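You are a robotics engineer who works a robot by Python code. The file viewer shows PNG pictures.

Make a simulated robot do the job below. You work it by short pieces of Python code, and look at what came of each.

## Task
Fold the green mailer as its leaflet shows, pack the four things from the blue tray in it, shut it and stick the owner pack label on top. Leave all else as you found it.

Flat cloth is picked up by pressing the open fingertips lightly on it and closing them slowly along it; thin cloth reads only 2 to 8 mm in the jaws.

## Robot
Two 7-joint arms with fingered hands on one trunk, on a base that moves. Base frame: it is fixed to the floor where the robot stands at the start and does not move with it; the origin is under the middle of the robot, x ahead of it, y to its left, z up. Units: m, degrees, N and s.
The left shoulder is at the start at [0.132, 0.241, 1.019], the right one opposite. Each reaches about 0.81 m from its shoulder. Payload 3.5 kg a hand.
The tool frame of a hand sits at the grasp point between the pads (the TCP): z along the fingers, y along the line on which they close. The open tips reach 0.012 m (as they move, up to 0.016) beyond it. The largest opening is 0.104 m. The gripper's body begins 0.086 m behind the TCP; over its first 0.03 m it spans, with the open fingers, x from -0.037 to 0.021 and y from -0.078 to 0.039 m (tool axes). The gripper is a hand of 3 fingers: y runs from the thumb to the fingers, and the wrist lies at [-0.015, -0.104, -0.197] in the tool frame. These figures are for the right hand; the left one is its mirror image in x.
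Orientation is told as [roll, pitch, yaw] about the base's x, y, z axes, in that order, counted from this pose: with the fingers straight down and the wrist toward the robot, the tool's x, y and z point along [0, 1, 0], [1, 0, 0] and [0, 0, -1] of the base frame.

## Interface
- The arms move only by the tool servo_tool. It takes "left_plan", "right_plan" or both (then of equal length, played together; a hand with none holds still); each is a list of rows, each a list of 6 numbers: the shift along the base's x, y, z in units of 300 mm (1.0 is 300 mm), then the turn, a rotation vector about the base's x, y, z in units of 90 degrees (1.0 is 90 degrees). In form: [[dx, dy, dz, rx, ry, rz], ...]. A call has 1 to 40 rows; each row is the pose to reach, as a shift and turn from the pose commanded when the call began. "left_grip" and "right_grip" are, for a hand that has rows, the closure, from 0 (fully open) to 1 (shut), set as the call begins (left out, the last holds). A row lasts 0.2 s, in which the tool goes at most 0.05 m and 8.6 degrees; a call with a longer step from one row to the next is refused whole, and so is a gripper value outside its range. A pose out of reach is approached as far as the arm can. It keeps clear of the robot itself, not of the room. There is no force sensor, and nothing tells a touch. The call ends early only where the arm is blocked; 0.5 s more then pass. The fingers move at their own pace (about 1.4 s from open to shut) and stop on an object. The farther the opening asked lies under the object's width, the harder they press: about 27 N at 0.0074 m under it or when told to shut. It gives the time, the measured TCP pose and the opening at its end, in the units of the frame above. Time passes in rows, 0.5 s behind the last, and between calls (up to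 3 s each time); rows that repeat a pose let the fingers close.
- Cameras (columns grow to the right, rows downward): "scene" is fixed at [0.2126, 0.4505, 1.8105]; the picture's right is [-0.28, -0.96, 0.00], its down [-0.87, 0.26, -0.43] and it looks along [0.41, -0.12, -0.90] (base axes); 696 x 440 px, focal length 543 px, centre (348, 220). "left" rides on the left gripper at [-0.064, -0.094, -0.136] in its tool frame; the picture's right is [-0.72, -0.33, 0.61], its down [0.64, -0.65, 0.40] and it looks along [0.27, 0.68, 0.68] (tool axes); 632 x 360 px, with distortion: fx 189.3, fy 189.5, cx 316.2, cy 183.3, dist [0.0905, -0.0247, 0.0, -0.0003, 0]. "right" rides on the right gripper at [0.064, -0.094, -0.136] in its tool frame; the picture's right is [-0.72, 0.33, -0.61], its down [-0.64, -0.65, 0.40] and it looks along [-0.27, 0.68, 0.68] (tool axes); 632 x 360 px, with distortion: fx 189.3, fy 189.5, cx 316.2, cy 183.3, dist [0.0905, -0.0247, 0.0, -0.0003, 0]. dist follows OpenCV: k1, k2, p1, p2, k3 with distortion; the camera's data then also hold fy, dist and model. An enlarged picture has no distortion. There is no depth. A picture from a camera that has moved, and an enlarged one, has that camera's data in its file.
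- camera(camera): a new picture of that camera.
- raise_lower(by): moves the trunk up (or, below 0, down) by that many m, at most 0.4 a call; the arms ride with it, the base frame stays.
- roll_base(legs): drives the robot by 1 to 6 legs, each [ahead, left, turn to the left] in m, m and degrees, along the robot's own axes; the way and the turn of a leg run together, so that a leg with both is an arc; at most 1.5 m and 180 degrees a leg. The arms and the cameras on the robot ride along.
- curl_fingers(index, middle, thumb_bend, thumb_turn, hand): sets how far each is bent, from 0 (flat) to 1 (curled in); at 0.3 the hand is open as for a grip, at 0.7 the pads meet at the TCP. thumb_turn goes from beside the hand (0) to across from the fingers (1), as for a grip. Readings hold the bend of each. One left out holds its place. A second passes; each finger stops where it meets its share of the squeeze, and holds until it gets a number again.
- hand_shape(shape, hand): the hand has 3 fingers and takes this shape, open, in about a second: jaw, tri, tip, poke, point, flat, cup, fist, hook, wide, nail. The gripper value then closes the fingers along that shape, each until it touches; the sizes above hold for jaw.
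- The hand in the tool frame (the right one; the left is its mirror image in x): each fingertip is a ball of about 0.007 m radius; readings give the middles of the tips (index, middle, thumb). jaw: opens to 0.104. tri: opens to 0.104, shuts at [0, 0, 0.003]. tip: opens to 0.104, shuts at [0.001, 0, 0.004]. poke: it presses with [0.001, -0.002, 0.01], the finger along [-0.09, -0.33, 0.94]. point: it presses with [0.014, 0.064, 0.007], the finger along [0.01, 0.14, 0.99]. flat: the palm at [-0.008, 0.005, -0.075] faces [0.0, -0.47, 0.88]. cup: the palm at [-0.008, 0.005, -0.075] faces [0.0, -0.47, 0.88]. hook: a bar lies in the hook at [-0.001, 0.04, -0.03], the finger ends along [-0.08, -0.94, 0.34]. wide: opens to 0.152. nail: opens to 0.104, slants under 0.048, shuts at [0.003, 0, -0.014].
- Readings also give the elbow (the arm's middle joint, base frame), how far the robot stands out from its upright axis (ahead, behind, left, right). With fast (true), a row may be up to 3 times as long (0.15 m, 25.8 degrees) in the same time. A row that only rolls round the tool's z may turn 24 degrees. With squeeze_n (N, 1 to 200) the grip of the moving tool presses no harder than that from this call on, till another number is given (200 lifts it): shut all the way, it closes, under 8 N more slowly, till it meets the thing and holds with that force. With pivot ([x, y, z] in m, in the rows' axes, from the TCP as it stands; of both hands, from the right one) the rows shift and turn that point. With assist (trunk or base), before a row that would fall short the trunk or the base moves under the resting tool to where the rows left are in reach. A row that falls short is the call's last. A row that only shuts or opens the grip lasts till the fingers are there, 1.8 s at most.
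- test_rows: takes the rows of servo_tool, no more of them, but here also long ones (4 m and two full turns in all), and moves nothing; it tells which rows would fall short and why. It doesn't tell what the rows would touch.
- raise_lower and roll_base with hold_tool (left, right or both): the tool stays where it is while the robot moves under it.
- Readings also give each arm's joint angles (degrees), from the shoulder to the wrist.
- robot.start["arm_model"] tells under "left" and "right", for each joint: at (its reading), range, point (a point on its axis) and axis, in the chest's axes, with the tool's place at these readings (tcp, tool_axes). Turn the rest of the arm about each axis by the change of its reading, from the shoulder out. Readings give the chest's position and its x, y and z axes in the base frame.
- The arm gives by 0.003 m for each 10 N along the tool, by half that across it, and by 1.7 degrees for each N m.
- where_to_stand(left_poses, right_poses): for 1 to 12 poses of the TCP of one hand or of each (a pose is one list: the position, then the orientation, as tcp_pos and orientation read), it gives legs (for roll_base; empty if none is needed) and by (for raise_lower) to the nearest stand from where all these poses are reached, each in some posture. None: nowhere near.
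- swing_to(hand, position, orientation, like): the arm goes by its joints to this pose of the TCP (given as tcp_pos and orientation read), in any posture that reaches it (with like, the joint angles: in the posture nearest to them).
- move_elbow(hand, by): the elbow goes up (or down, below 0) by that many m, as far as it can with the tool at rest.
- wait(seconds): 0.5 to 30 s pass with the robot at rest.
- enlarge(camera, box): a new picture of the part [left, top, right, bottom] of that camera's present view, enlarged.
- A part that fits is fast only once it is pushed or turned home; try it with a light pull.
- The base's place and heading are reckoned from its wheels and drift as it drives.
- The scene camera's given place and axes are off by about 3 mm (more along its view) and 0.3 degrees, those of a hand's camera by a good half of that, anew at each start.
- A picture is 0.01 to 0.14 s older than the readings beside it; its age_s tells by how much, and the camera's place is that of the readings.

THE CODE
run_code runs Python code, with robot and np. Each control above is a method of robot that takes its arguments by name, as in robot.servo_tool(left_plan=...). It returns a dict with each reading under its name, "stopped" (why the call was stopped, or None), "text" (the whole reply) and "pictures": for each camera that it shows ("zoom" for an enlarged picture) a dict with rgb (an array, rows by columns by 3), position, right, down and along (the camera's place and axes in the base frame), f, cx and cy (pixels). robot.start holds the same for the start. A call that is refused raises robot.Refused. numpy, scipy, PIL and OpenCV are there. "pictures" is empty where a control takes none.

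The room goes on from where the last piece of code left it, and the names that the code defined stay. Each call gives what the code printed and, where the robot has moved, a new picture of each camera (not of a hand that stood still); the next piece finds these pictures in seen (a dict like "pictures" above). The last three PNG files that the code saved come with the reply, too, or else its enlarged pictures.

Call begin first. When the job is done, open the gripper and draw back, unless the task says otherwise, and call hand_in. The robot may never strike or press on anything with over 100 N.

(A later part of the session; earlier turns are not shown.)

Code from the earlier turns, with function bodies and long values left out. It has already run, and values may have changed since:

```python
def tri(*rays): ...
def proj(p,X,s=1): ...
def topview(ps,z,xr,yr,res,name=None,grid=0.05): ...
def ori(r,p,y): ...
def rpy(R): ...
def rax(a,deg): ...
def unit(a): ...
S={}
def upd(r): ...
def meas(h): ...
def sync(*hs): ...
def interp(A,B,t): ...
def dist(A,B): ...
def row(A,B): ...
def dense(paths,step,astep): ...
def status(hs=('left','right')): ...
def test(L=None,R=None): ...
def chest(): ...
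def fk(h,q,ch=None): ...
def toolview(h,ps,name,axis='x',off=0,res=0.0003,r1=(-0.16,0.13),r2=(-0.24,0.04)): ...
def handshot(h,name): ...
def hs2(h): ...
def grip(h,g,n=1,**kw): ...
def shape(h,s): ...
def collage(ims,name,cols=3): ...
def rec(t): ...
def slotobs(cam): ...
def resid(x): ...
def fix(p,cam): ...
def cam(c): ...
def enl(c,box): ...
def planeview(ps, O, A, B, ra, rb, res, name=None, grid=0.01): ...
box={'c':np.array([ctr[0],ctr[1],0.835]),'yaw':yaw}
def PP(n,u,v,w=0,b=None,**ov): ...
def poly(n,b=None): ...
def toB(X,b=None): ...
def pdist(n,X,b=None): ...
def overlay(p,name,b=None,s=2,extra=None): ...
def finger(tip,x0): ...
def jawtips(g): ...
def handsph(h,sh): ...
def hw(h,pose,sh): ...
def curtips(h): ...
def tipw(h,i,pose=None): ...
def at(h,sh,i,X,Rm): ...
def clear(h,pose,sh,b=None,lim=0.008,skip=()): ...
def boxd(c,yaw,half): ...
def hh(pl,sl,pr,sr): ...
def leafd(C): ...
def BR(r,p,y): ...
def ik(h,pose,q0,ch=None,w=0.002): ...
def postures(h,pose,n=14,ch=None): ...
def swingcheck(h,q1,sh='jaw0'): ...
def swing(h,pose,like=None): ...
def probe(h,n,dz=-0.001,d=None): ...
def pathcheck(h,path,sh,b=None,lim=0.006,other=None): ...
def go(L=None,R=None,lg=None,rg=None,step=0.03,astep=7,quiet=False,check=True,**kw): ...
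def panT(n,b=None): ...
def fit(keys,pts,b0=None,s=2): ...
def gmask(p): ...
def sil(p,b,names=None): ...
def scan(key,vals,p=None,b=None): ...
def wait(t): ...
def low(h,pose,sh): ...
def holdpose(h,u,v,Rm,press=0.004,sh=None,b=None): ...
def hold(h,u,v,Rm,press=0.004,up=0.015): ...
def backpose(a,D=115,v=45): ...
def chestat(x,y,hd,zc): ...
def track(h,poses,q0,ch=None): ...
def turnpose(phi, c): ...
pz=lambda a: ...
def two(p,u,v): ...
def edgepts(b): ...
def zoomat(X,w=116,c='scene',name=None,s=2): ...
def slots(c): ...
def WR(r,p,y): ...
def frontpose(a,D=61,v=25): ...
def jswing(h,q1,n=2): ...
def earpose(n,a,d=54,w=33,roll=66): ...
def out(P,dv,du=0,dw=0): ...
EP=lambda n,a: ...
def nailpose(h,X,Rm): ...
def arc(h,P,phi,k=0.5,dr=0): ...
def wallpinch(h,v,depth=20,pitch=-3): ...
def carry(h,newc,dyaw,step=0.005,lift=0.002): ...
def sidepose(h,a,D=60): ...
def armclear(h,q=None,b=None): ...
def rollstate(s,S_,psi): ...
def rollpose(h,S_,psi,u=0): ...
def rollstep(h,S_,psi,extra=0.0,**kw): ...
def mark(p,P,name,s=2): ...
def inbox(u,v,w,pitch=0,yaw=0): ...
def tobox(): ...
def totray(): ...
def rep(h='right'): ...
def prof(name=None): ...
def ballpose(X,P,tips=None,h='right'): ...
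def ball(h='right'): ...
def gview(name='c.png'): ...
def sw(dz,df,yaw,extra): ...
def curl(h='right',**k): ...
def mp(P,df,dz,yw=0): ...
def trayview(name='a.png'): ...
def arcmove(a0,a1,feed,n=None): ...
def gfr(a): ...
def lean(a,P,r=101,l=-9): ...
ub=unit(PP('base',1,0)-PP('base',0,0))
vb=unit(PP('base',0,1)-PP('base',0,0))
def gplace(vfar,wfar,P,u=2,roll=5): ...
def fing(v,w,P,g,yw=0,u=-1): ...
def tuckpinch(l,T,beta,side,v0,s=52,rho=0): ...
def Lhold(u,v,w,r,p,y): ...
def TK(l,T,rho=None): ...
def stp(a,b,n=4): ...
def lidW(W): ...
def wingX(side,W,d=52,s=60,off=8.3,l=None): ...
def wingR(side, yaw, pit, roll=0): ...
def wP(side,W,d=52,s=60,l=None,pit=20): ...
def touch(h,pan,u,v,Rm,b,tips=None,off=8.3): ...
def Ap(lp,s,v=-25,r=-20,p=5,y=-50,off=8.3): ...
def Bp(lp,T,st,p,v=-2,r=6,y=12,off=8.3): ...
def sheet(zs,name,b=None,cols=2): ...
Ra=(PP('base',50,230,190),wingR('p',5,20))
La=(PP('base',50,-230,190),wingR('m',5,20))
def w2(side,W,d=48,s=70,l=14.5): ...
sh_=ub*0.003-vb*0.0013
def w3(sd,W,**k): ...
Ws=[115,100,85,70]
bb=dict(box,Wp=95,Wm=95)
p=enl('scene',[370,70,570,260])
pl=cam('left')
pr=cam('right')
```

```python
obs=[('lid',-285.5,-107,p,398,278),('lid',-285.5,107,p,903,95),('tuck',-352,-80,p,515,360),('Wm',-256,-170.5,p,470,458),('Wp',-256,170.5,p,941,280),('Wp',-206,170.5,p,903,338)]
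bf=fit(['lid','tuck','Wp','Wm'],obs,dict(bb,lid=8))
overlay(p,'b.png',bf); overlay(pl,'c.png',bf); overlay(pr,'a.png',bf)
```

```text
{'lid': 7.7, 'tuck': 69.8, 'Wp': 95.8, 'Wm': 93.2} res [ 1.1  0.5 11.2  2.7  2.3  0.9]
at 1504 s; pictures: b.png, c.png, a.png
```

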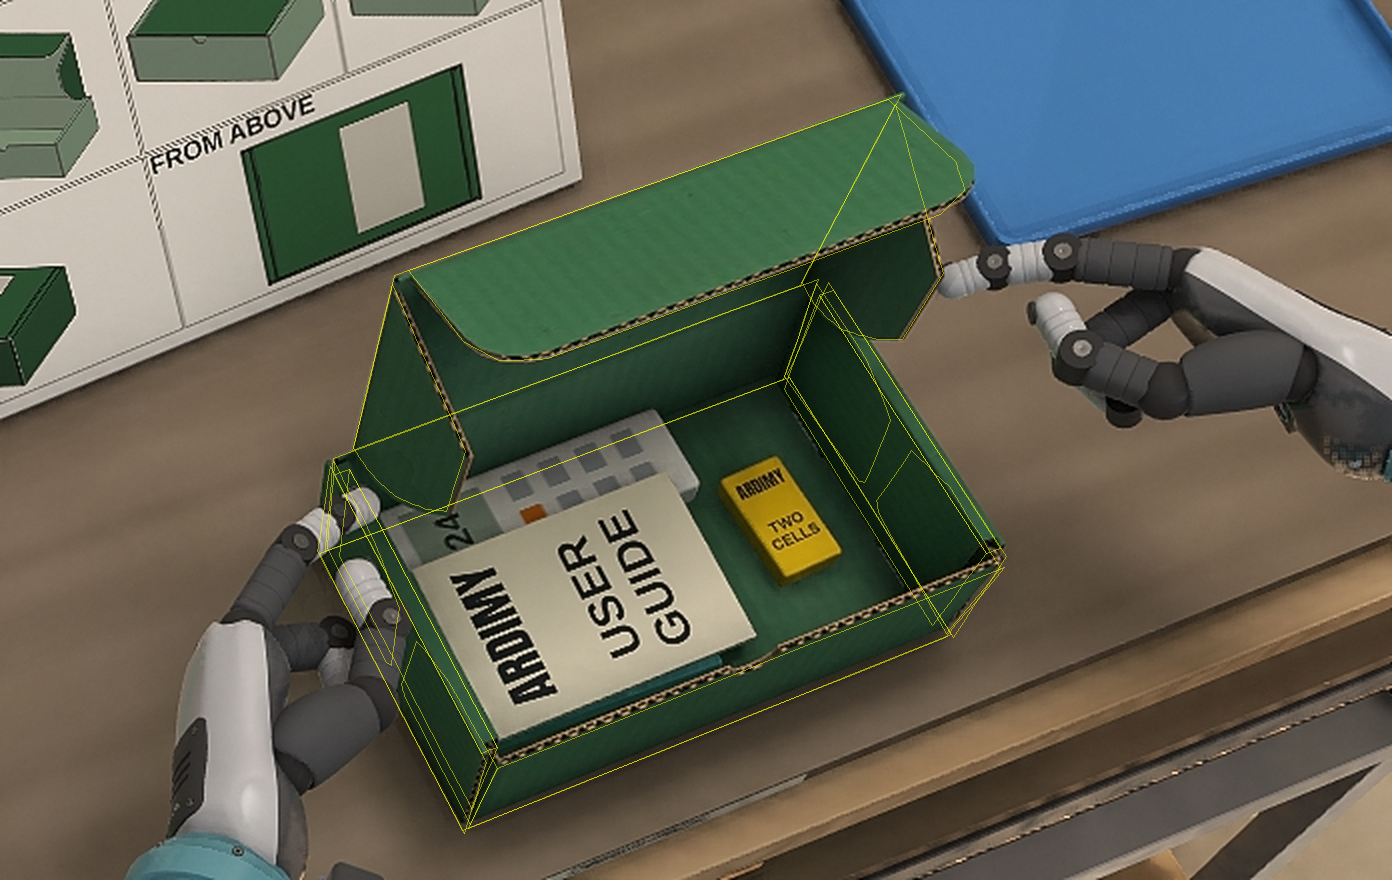

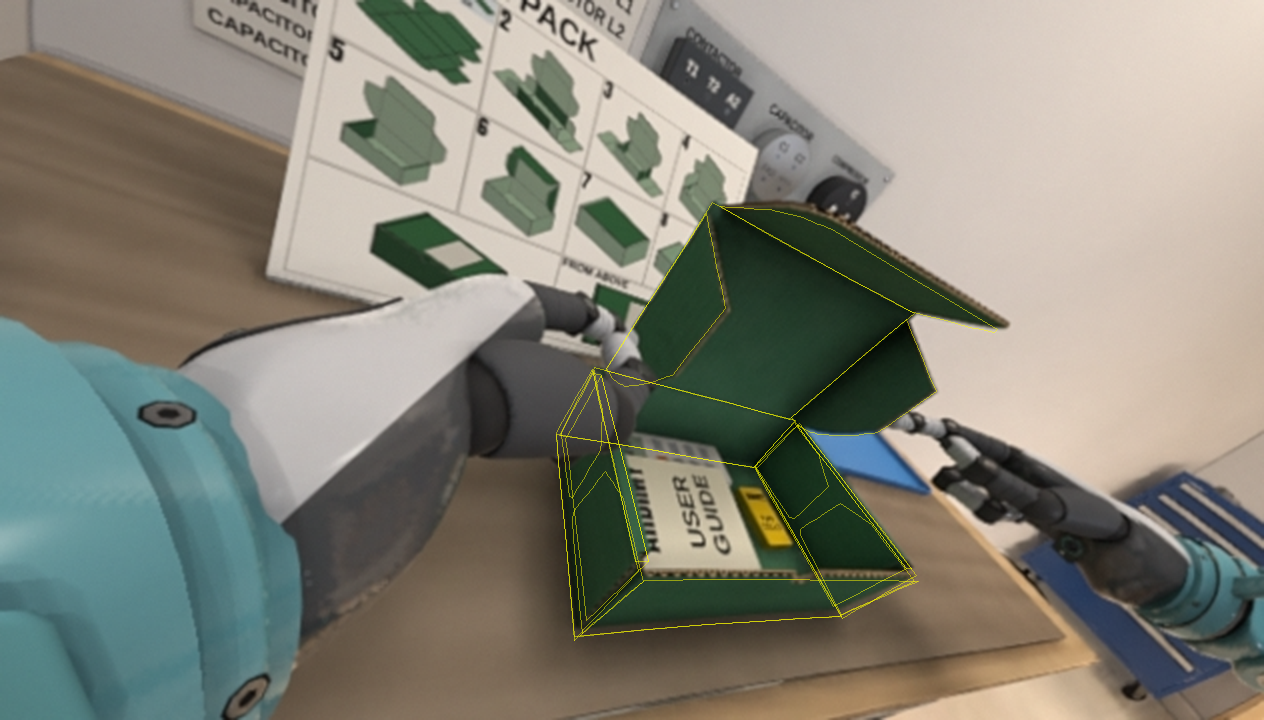

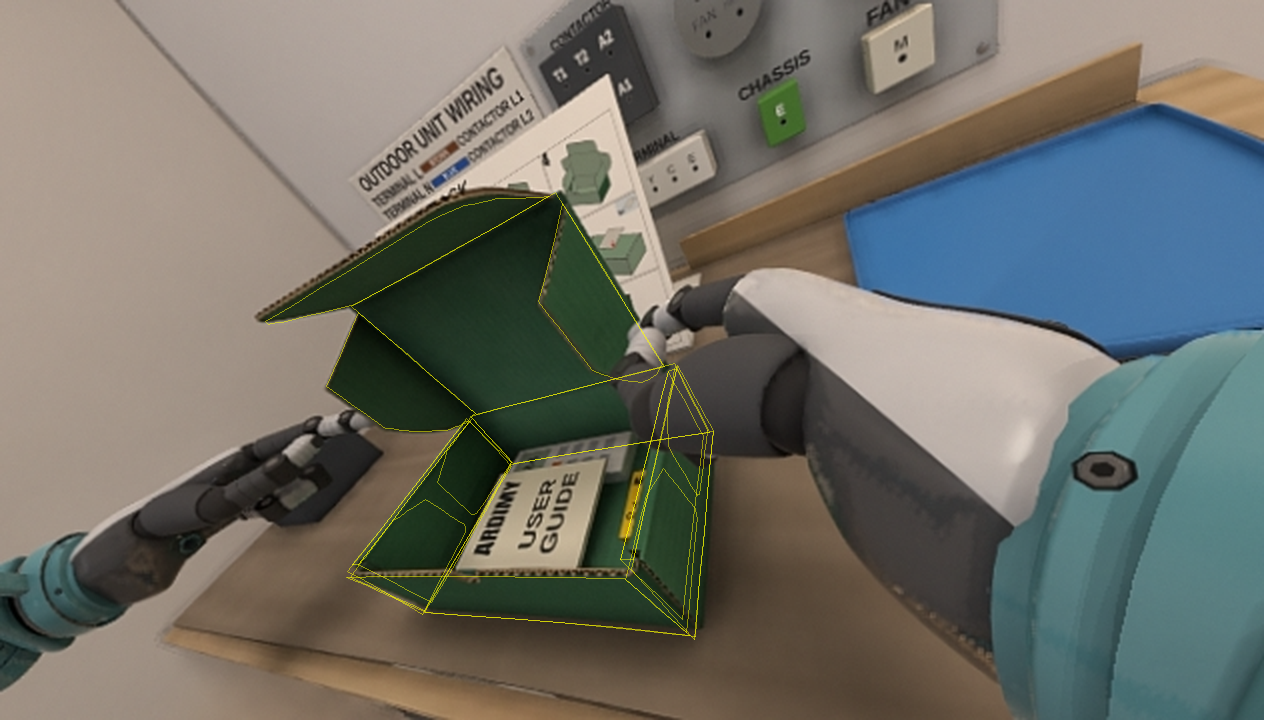

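```python
box.update(lid=7.7,tuck=67,Wp=95.5,Wm=93.5); box['c']=box['c']-ub*0.0009
Ra=(PP('base',40,230,190),wingR('p',5,20)); La=(PP('base',40,-230,190),wingR('m',5,20))
pathcheck('right',[Ra],'point',lim=0.01); pathcheck('left',[La],'point',lim=0.01)
go(L=La,R=Ra,quiet=True)
for h in('left','right'):
    shape(h,'jaw'); grip(h,0.3,squeeze_n=22); grip(h,1,squeeze_n=22)
print(S['left_fingertips'],S['right_fingertips'])
RT=np.array(S['right_fingertips'])
P0,b=Bp(4,67,34,0)
up=(P0[0]+np.array([0,0,0.02]),P0[1])
RP=[(PP('base',40,165,255),WR(45,-3,10)),(PP('base',0,90,290),WR(20,0,12)),up]
pathcheck('right',RP,'jaw1',lim=0.02,other='jaw1')
LP=[(PP('base',0,-190,170),WR(-45,0,-25))]
pathcheck('left',LP,'jaw1',lim=0.02)
go(R=RP,L=LP)
go(R=[P0]+[Bp(*q)[0] for q in [(12,69,35,-5),(20,71,37,-10),(27,72,38,-14),(32,73,39,-17)]],step=0.008)
bb=dict(box,lid=38,tuck=70)
p=enl('scene',[370,100,570,260]); overlay(p,'b.png',bb)
sheet([cam('left'),cam('right')],'c.png',bb)
```

```text
right clear: {} 
left clear: {} 
[[-0.0061, 0.002, 0.004], [0.0093, 0.0008, 0.0034], [0.0002, -0.0017, 0.0014]] [[0.0057, 0.0042, 0.0047], [-0.0105, 0.0026, 0.0038], [0.0002, -0.0073, 0.0032]]
right clear: {('tuck', 'thT'): 19} (221, 'idxT', 'idxT')
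left clear: {} 
left tcp [0.6248 0.2763 1.0043] rpy [-45.1, 0.1, -18.8] err [ 2.4 -0.7 -0. ] 0.1 w 0.0 q [47.0, 52.9, -32.2, 80.0, 108.3, -69.2, -3.6] elb [0.296, 0.4524, 1.1063]
right tcp [0.6787 0.0924 1.0933] rpy [5.9, 0.1, 18.2] err [ 2.6 -1.3  0.1] 0.1 w 0.0001 q [123.5, 0.6, -117.3, 80.8, 87.7, -49.9, 75.4] elb [0.4931, -0.2227, 1.3619]
right tcp [0.6031 0.0847 1.0281] rpy [6.1, -17.0, 18.2] err [ 3.3 -0.7 -0.1] 0.1 w 0.0001 q [114.2, 3.9, -117.0, 112.3, 38.5, -67.9, 119.1] elb [0.5109, -0.2395, 1.3192]
at 1524 s; pictures: scene, right, left, b.png, c.png
```

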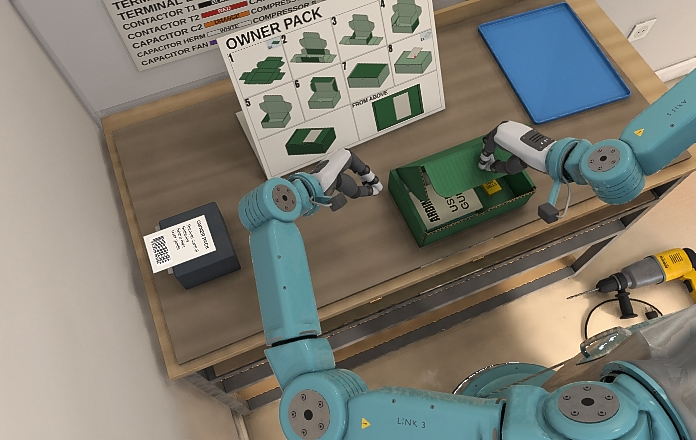

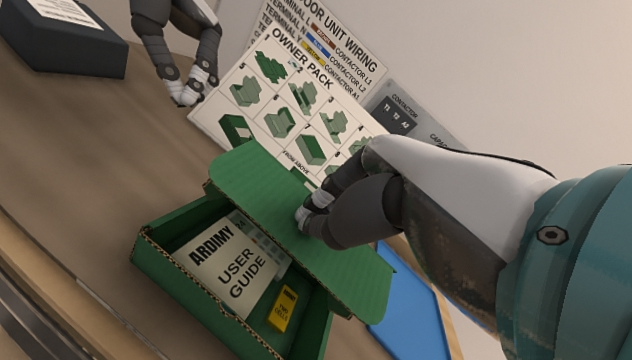

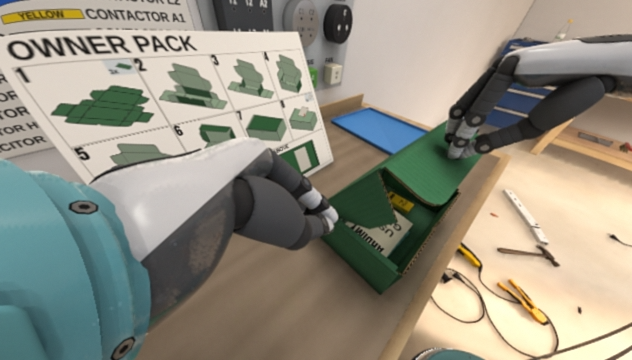

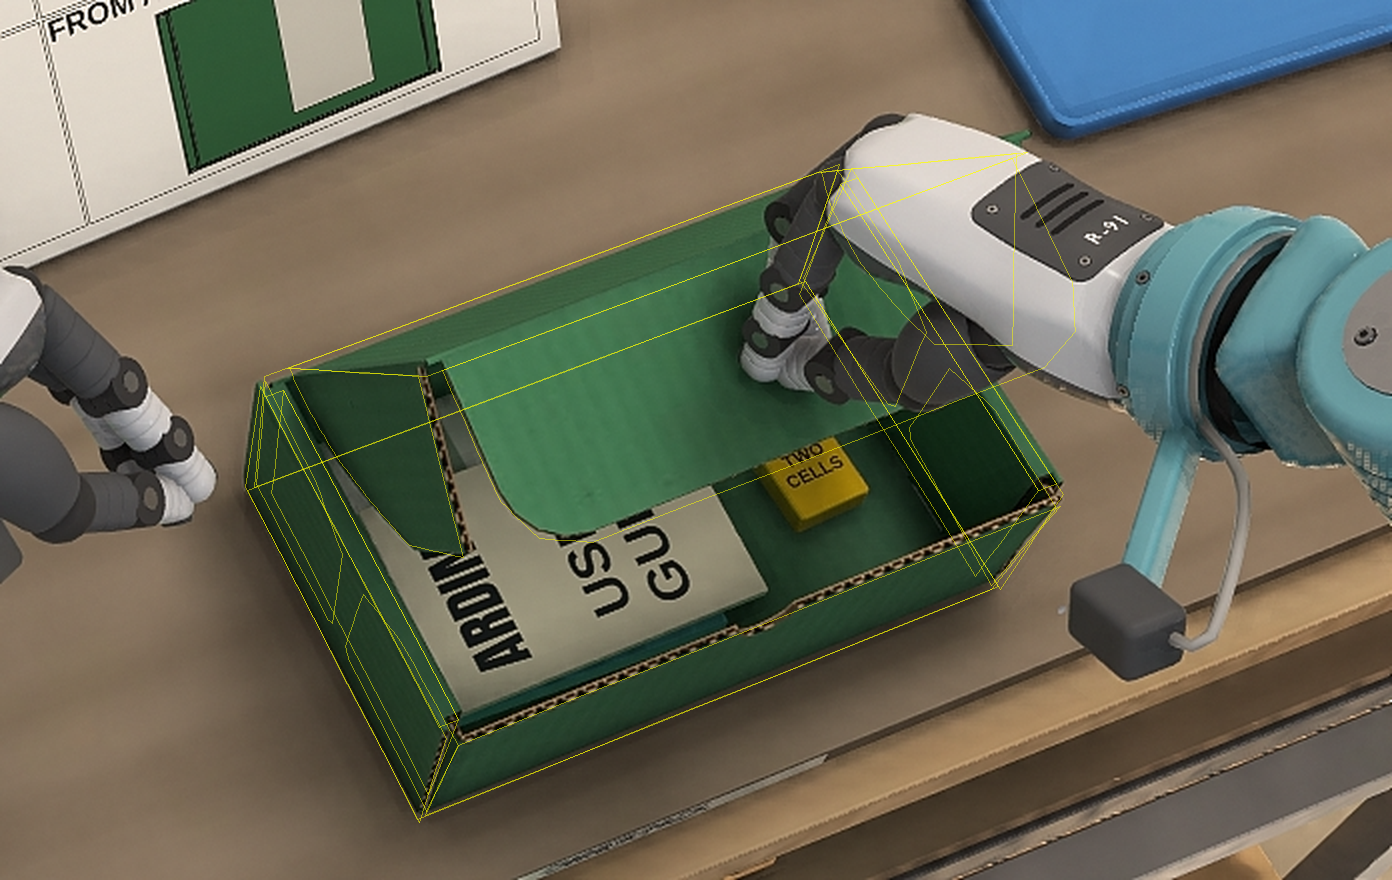

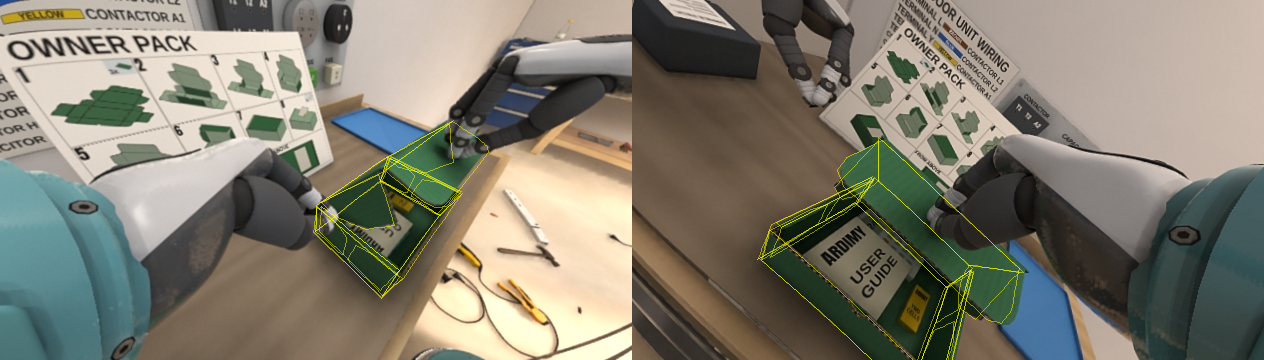

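```python
z2=zoomat(PP('base',-30,108,90),120,'right'); z3=zoomat(PP('base',-40,-108,85),90,'right'); z4=zoomat(PP('base',-40,-108,85),110,'left'); z5=zoomat(PP('base',-20,108,110),90,'scene')
sheet([z2,z3,z4,z5],'a.png')
sheet([z2,z3,z4,z5],'b.png',dict(bb,lid=37))
```

```text
at 1524 s; pictures: a.png, b.png
```

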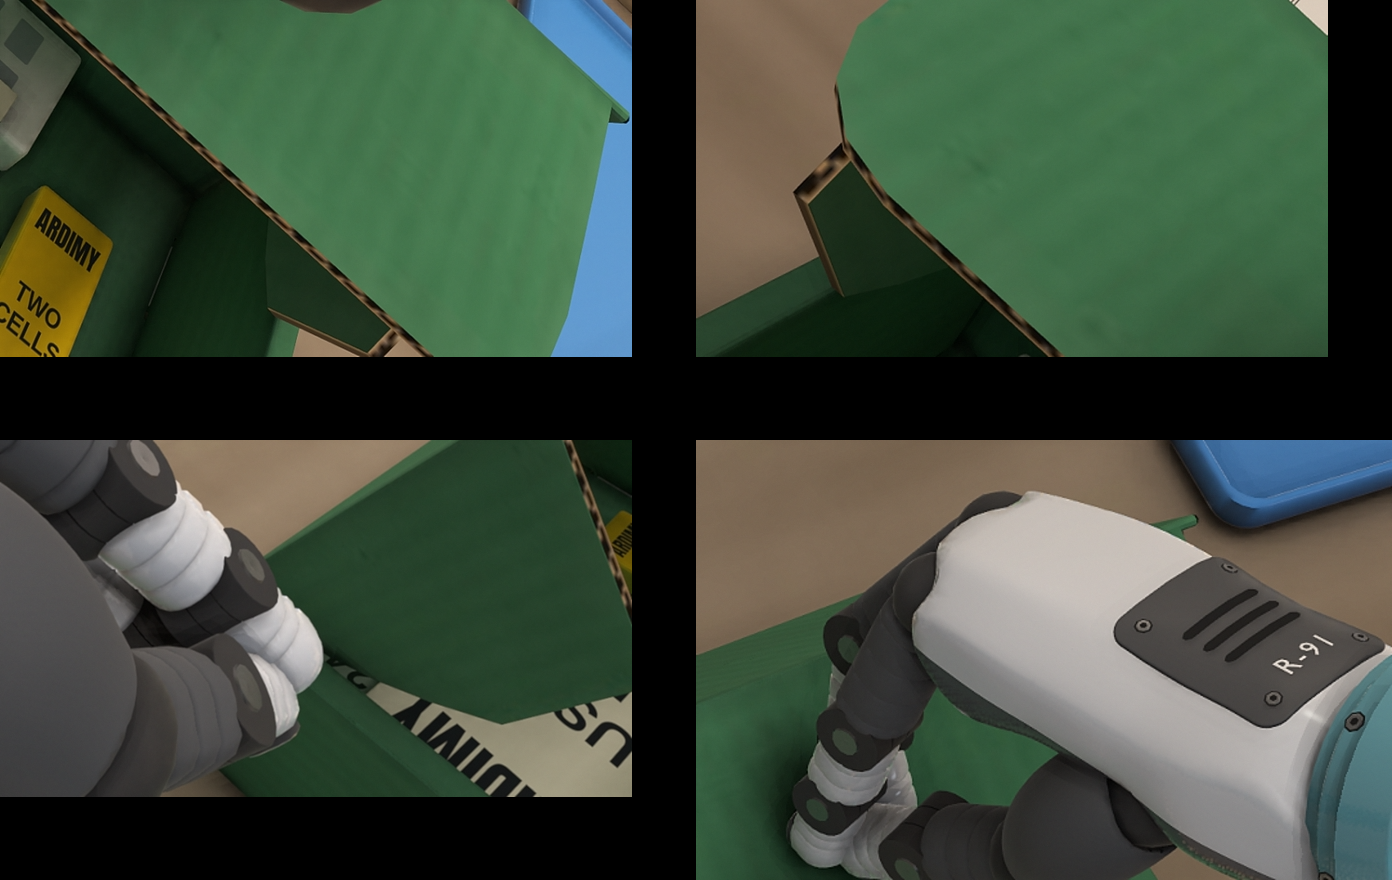

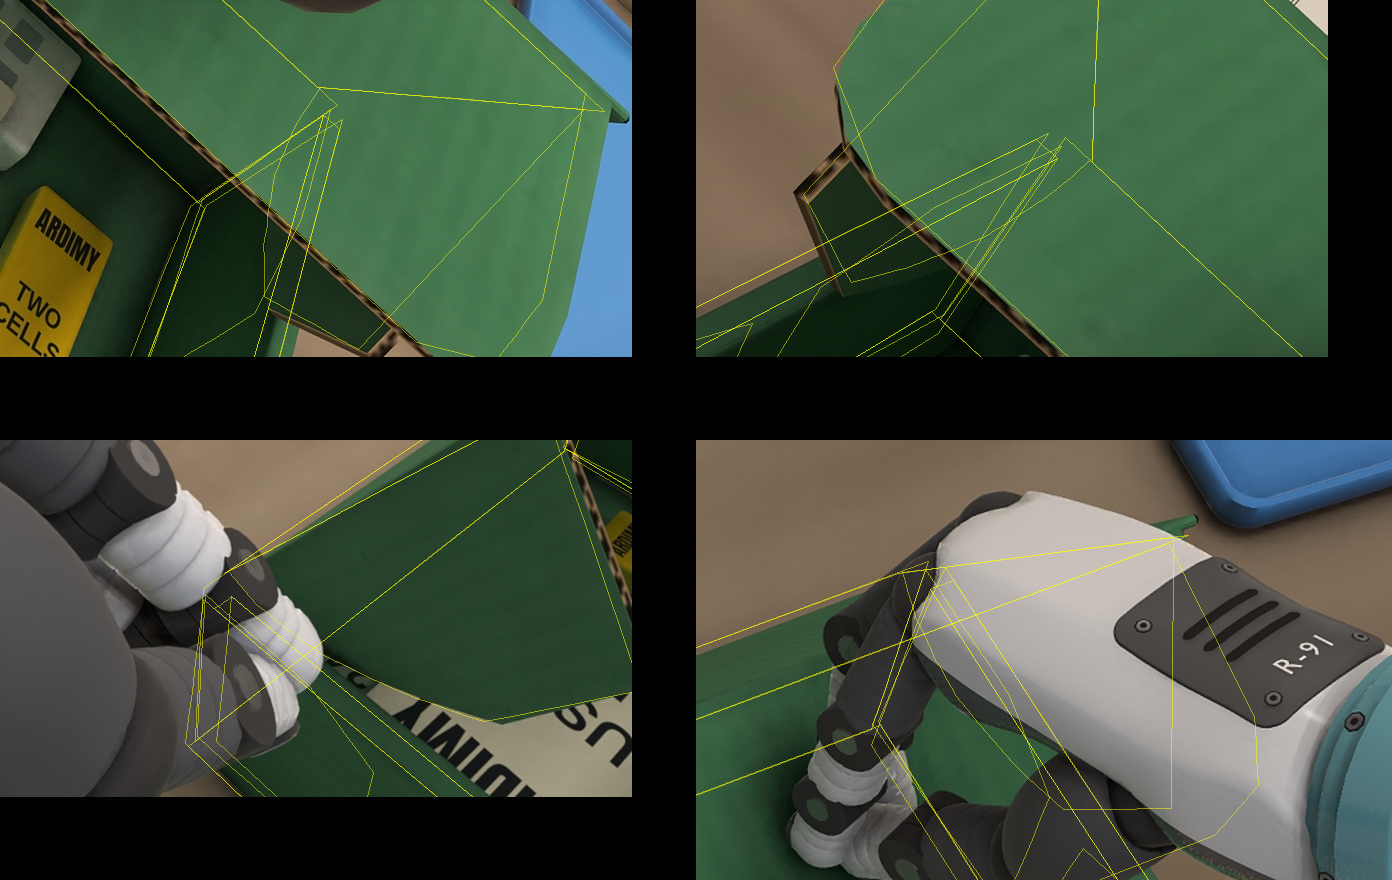

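```python
go(R=[Bp(*q)[0] for q in [(40,74,40,-23),(50,75,41,-30)]],step=0.008)
bb=dict(box,lid=55,tuck=72)
p=enl('scene',[370,100,570,260]); overlay(p,'b.png',bb)
pl=cam('left'); pr=cam('right'); overlay(pl,'c.png',bb); overlay(pr,'a.png',bb)
```

```text
right tcp [0.5702 0.0817 0.9837] rpy [5.9, -29.8, 18.2] err [ 2.6 -0.2 -0.1] 0.2 w 0.0001 q [94.6, 3.7, -117.0, 118.5, 10.2, -90.1, 120.6] elb [0.5209, -0.2357, 1.2181]
at 1526 s; pictures: scene, right, b.png, c.png, a.png
```

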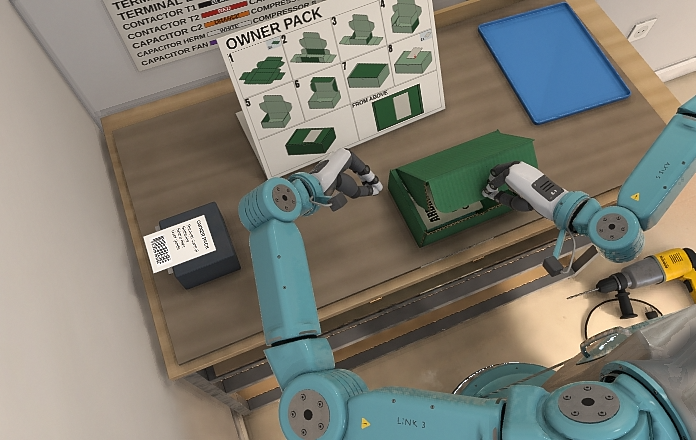

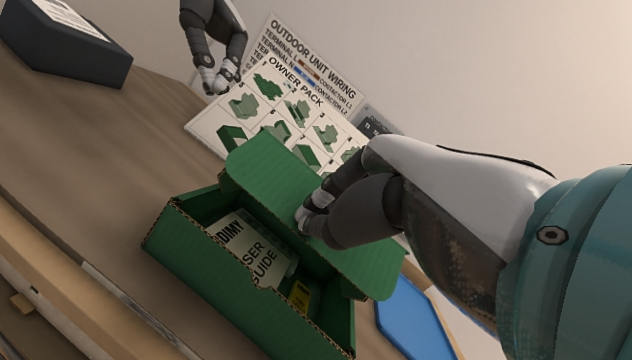

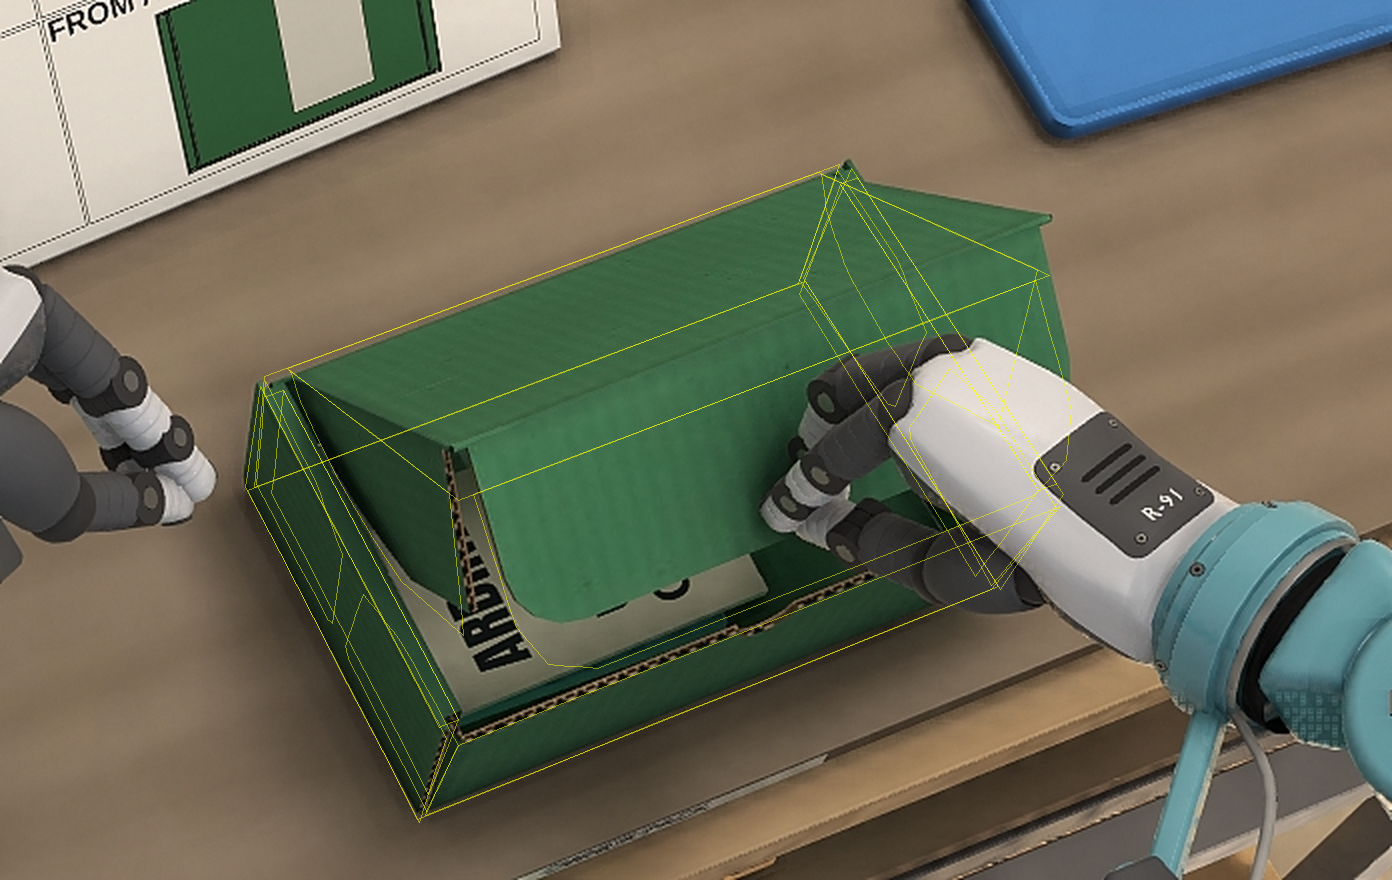

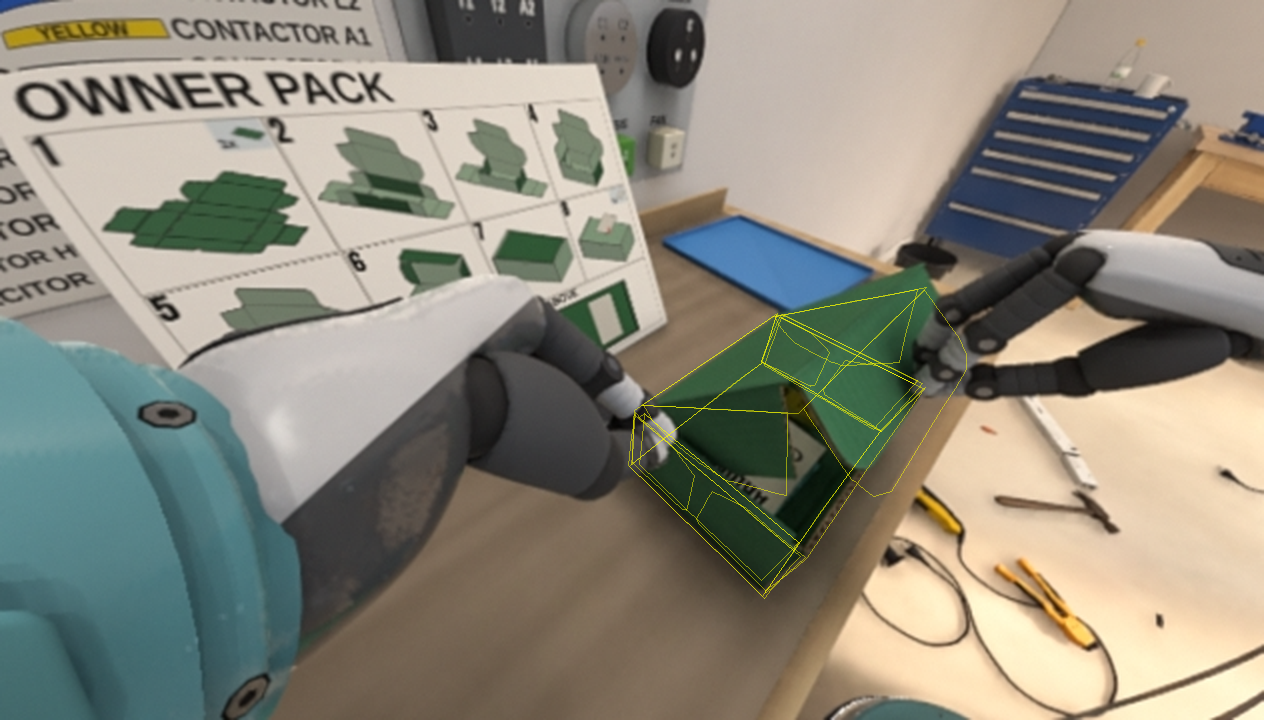

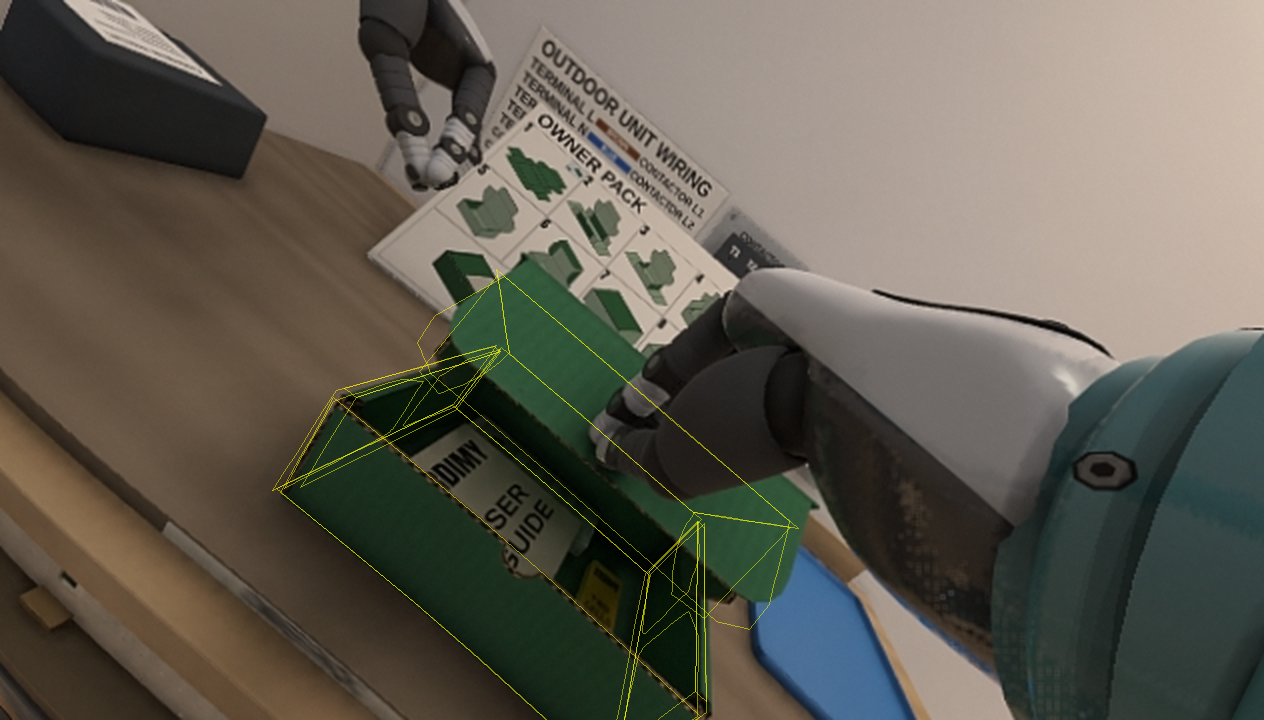

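```python
za=zoomat(PP('base',22,-107,173),50,'scene'); zb=zoomat(PP('base',22,107,173),50,'scene'); zc=zoomat(PP('base',40,-107,150),130,'left'); zd=zoomat(PP('base',-76,-107,75),50,'scene')
b2=dict(box,lid=48,tuck=80)
sheet([za,zb,zc,zd],'a.png',b2)
overlay(p,'b.png',b2); overlay(pr,'c.png',b2)
```

```text
at 1526 s; pictures: a.png, b.png, c.png
```

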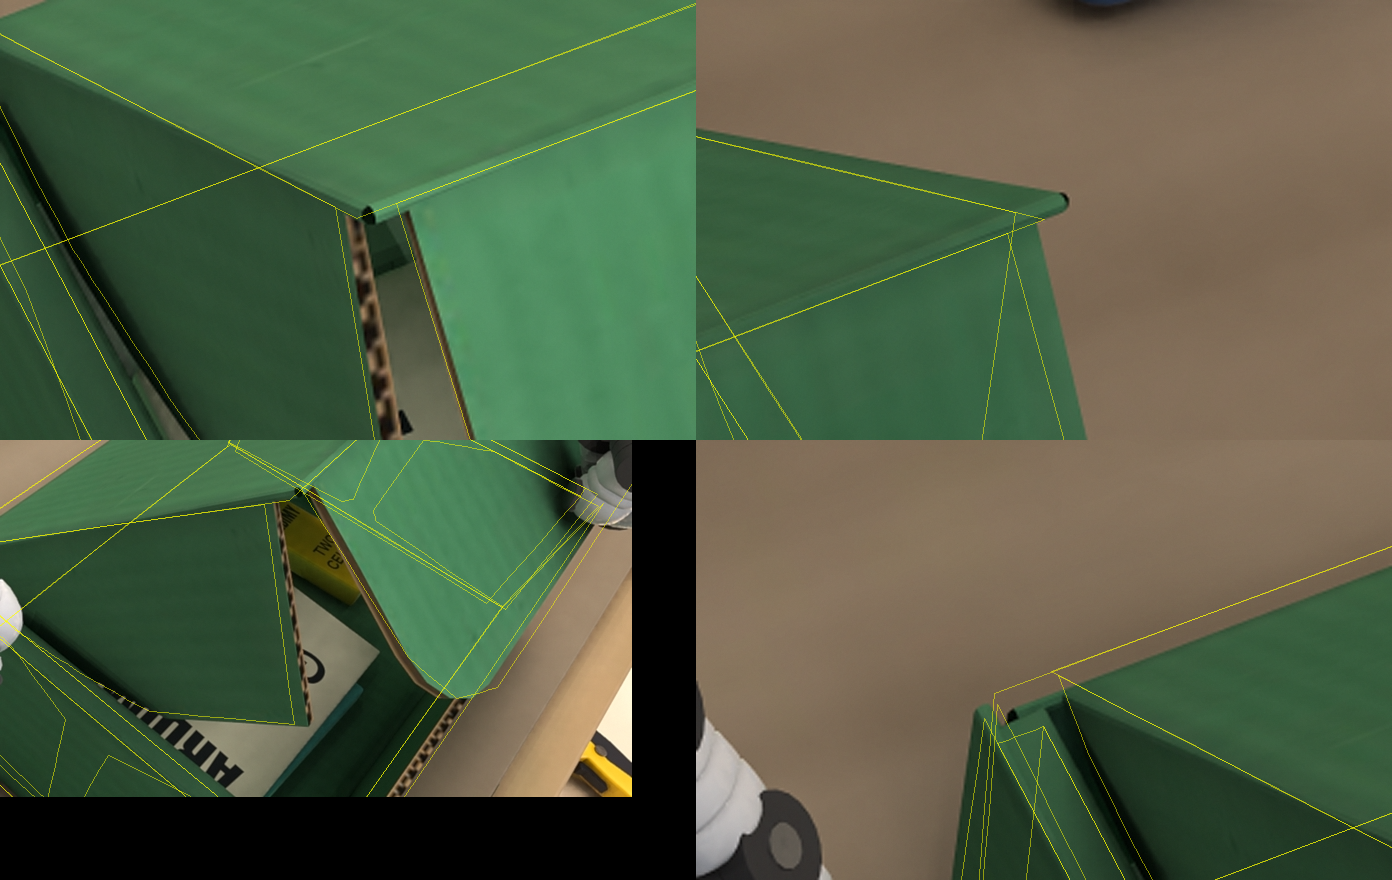

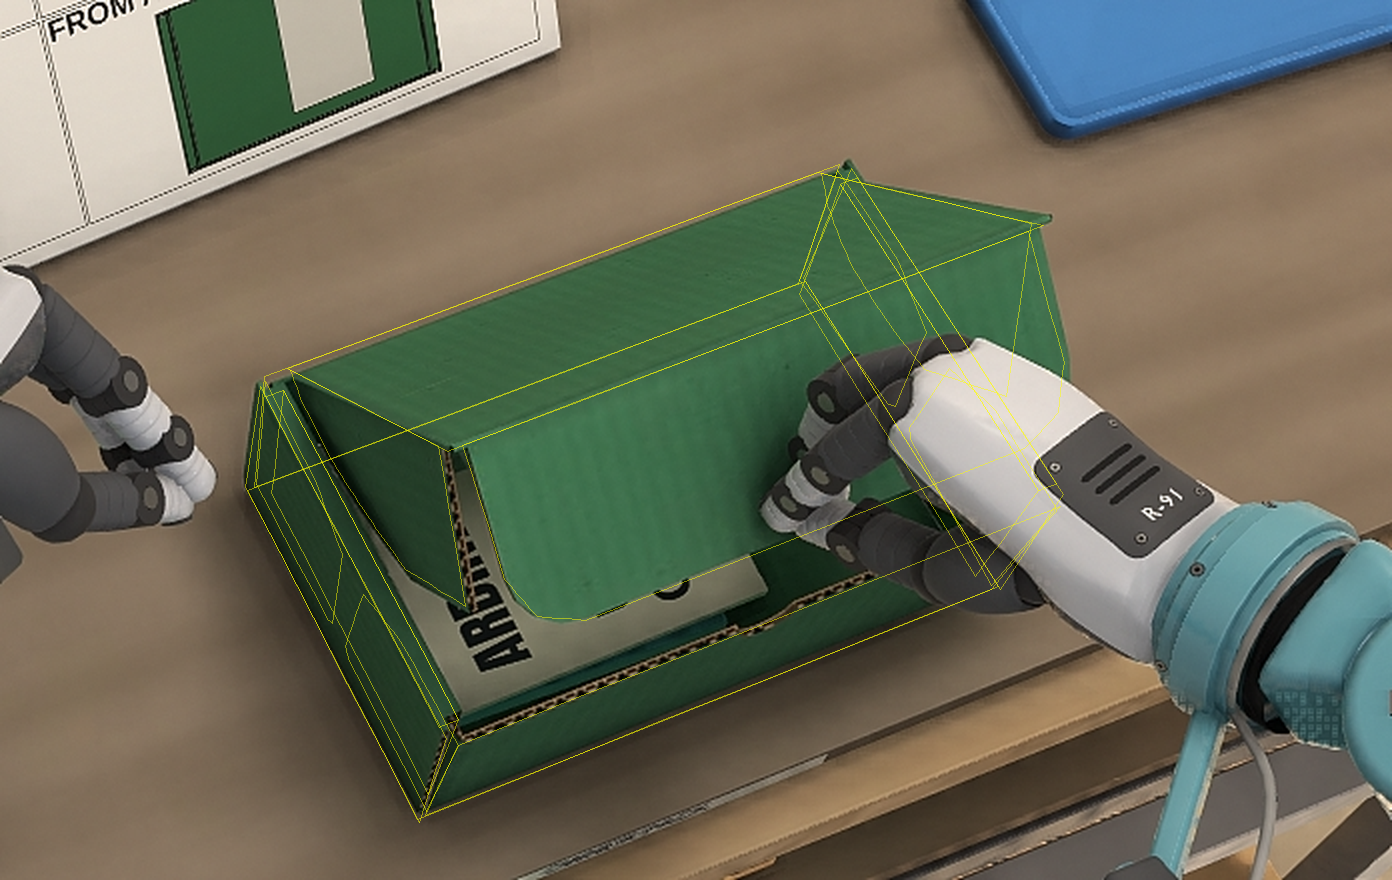

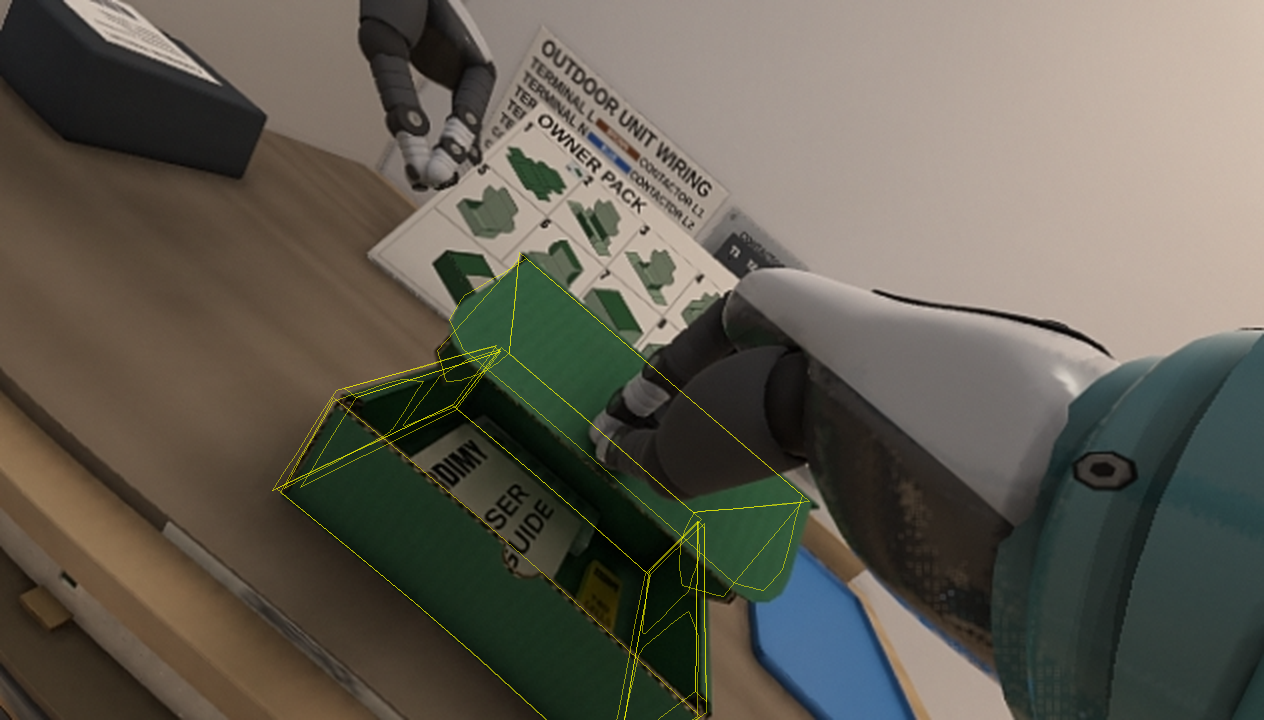

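```python
obs=[('lid',-285.5,-107,za,2*367,2*215),('lid',-285.5,107,zb,2*(1064-696),2*200),('lid',-285.5,-107,zc,2*300,2*(492-440)),('B',-145.5,-116,zd,2*(1012-696),2*(717-440)),('lid',-285.5,-107,pr,520,261),('lid',-285.5,107,pr,814,506),('Wm',-256,-170.5,zc,2*308,2*(724-440)),('Wm',-256,-170.5,p,472,612)]
bf=fit(['B','lid','Wm'],obs,b2)
for T in (78,80,82,84): pass
bf['tuck']=81
overlay(p,'b.png',bf); overlay(pr,'c.png',bf); overlay(zc,'a.png',bf)
Rt,tt=panT('tuck',bf)
for i in range(3): print(((tipw('right',i)-tt)@Rt/1e-3).round(1))
print(toB(PP('lid',-145.5,0,0,bf)),toB(PP('F',145,0,0,bf)))
```

```text
{'B': 88.5, 'lid': 44.9, 'Wm': 93.6} res [1.2 3.1 1.9 1.3 5.8 2.1 0.4 1.1]
[-340.5   -8.8   -4.9]
[-340.     7.6   -2.1]
[-344.5   -0.3   -5.6]
[-73.9275  -0.      73.4747] [77.0922 -0.     72.8222]
at 1526 s; pictures: b.png, c.png, a.png
```

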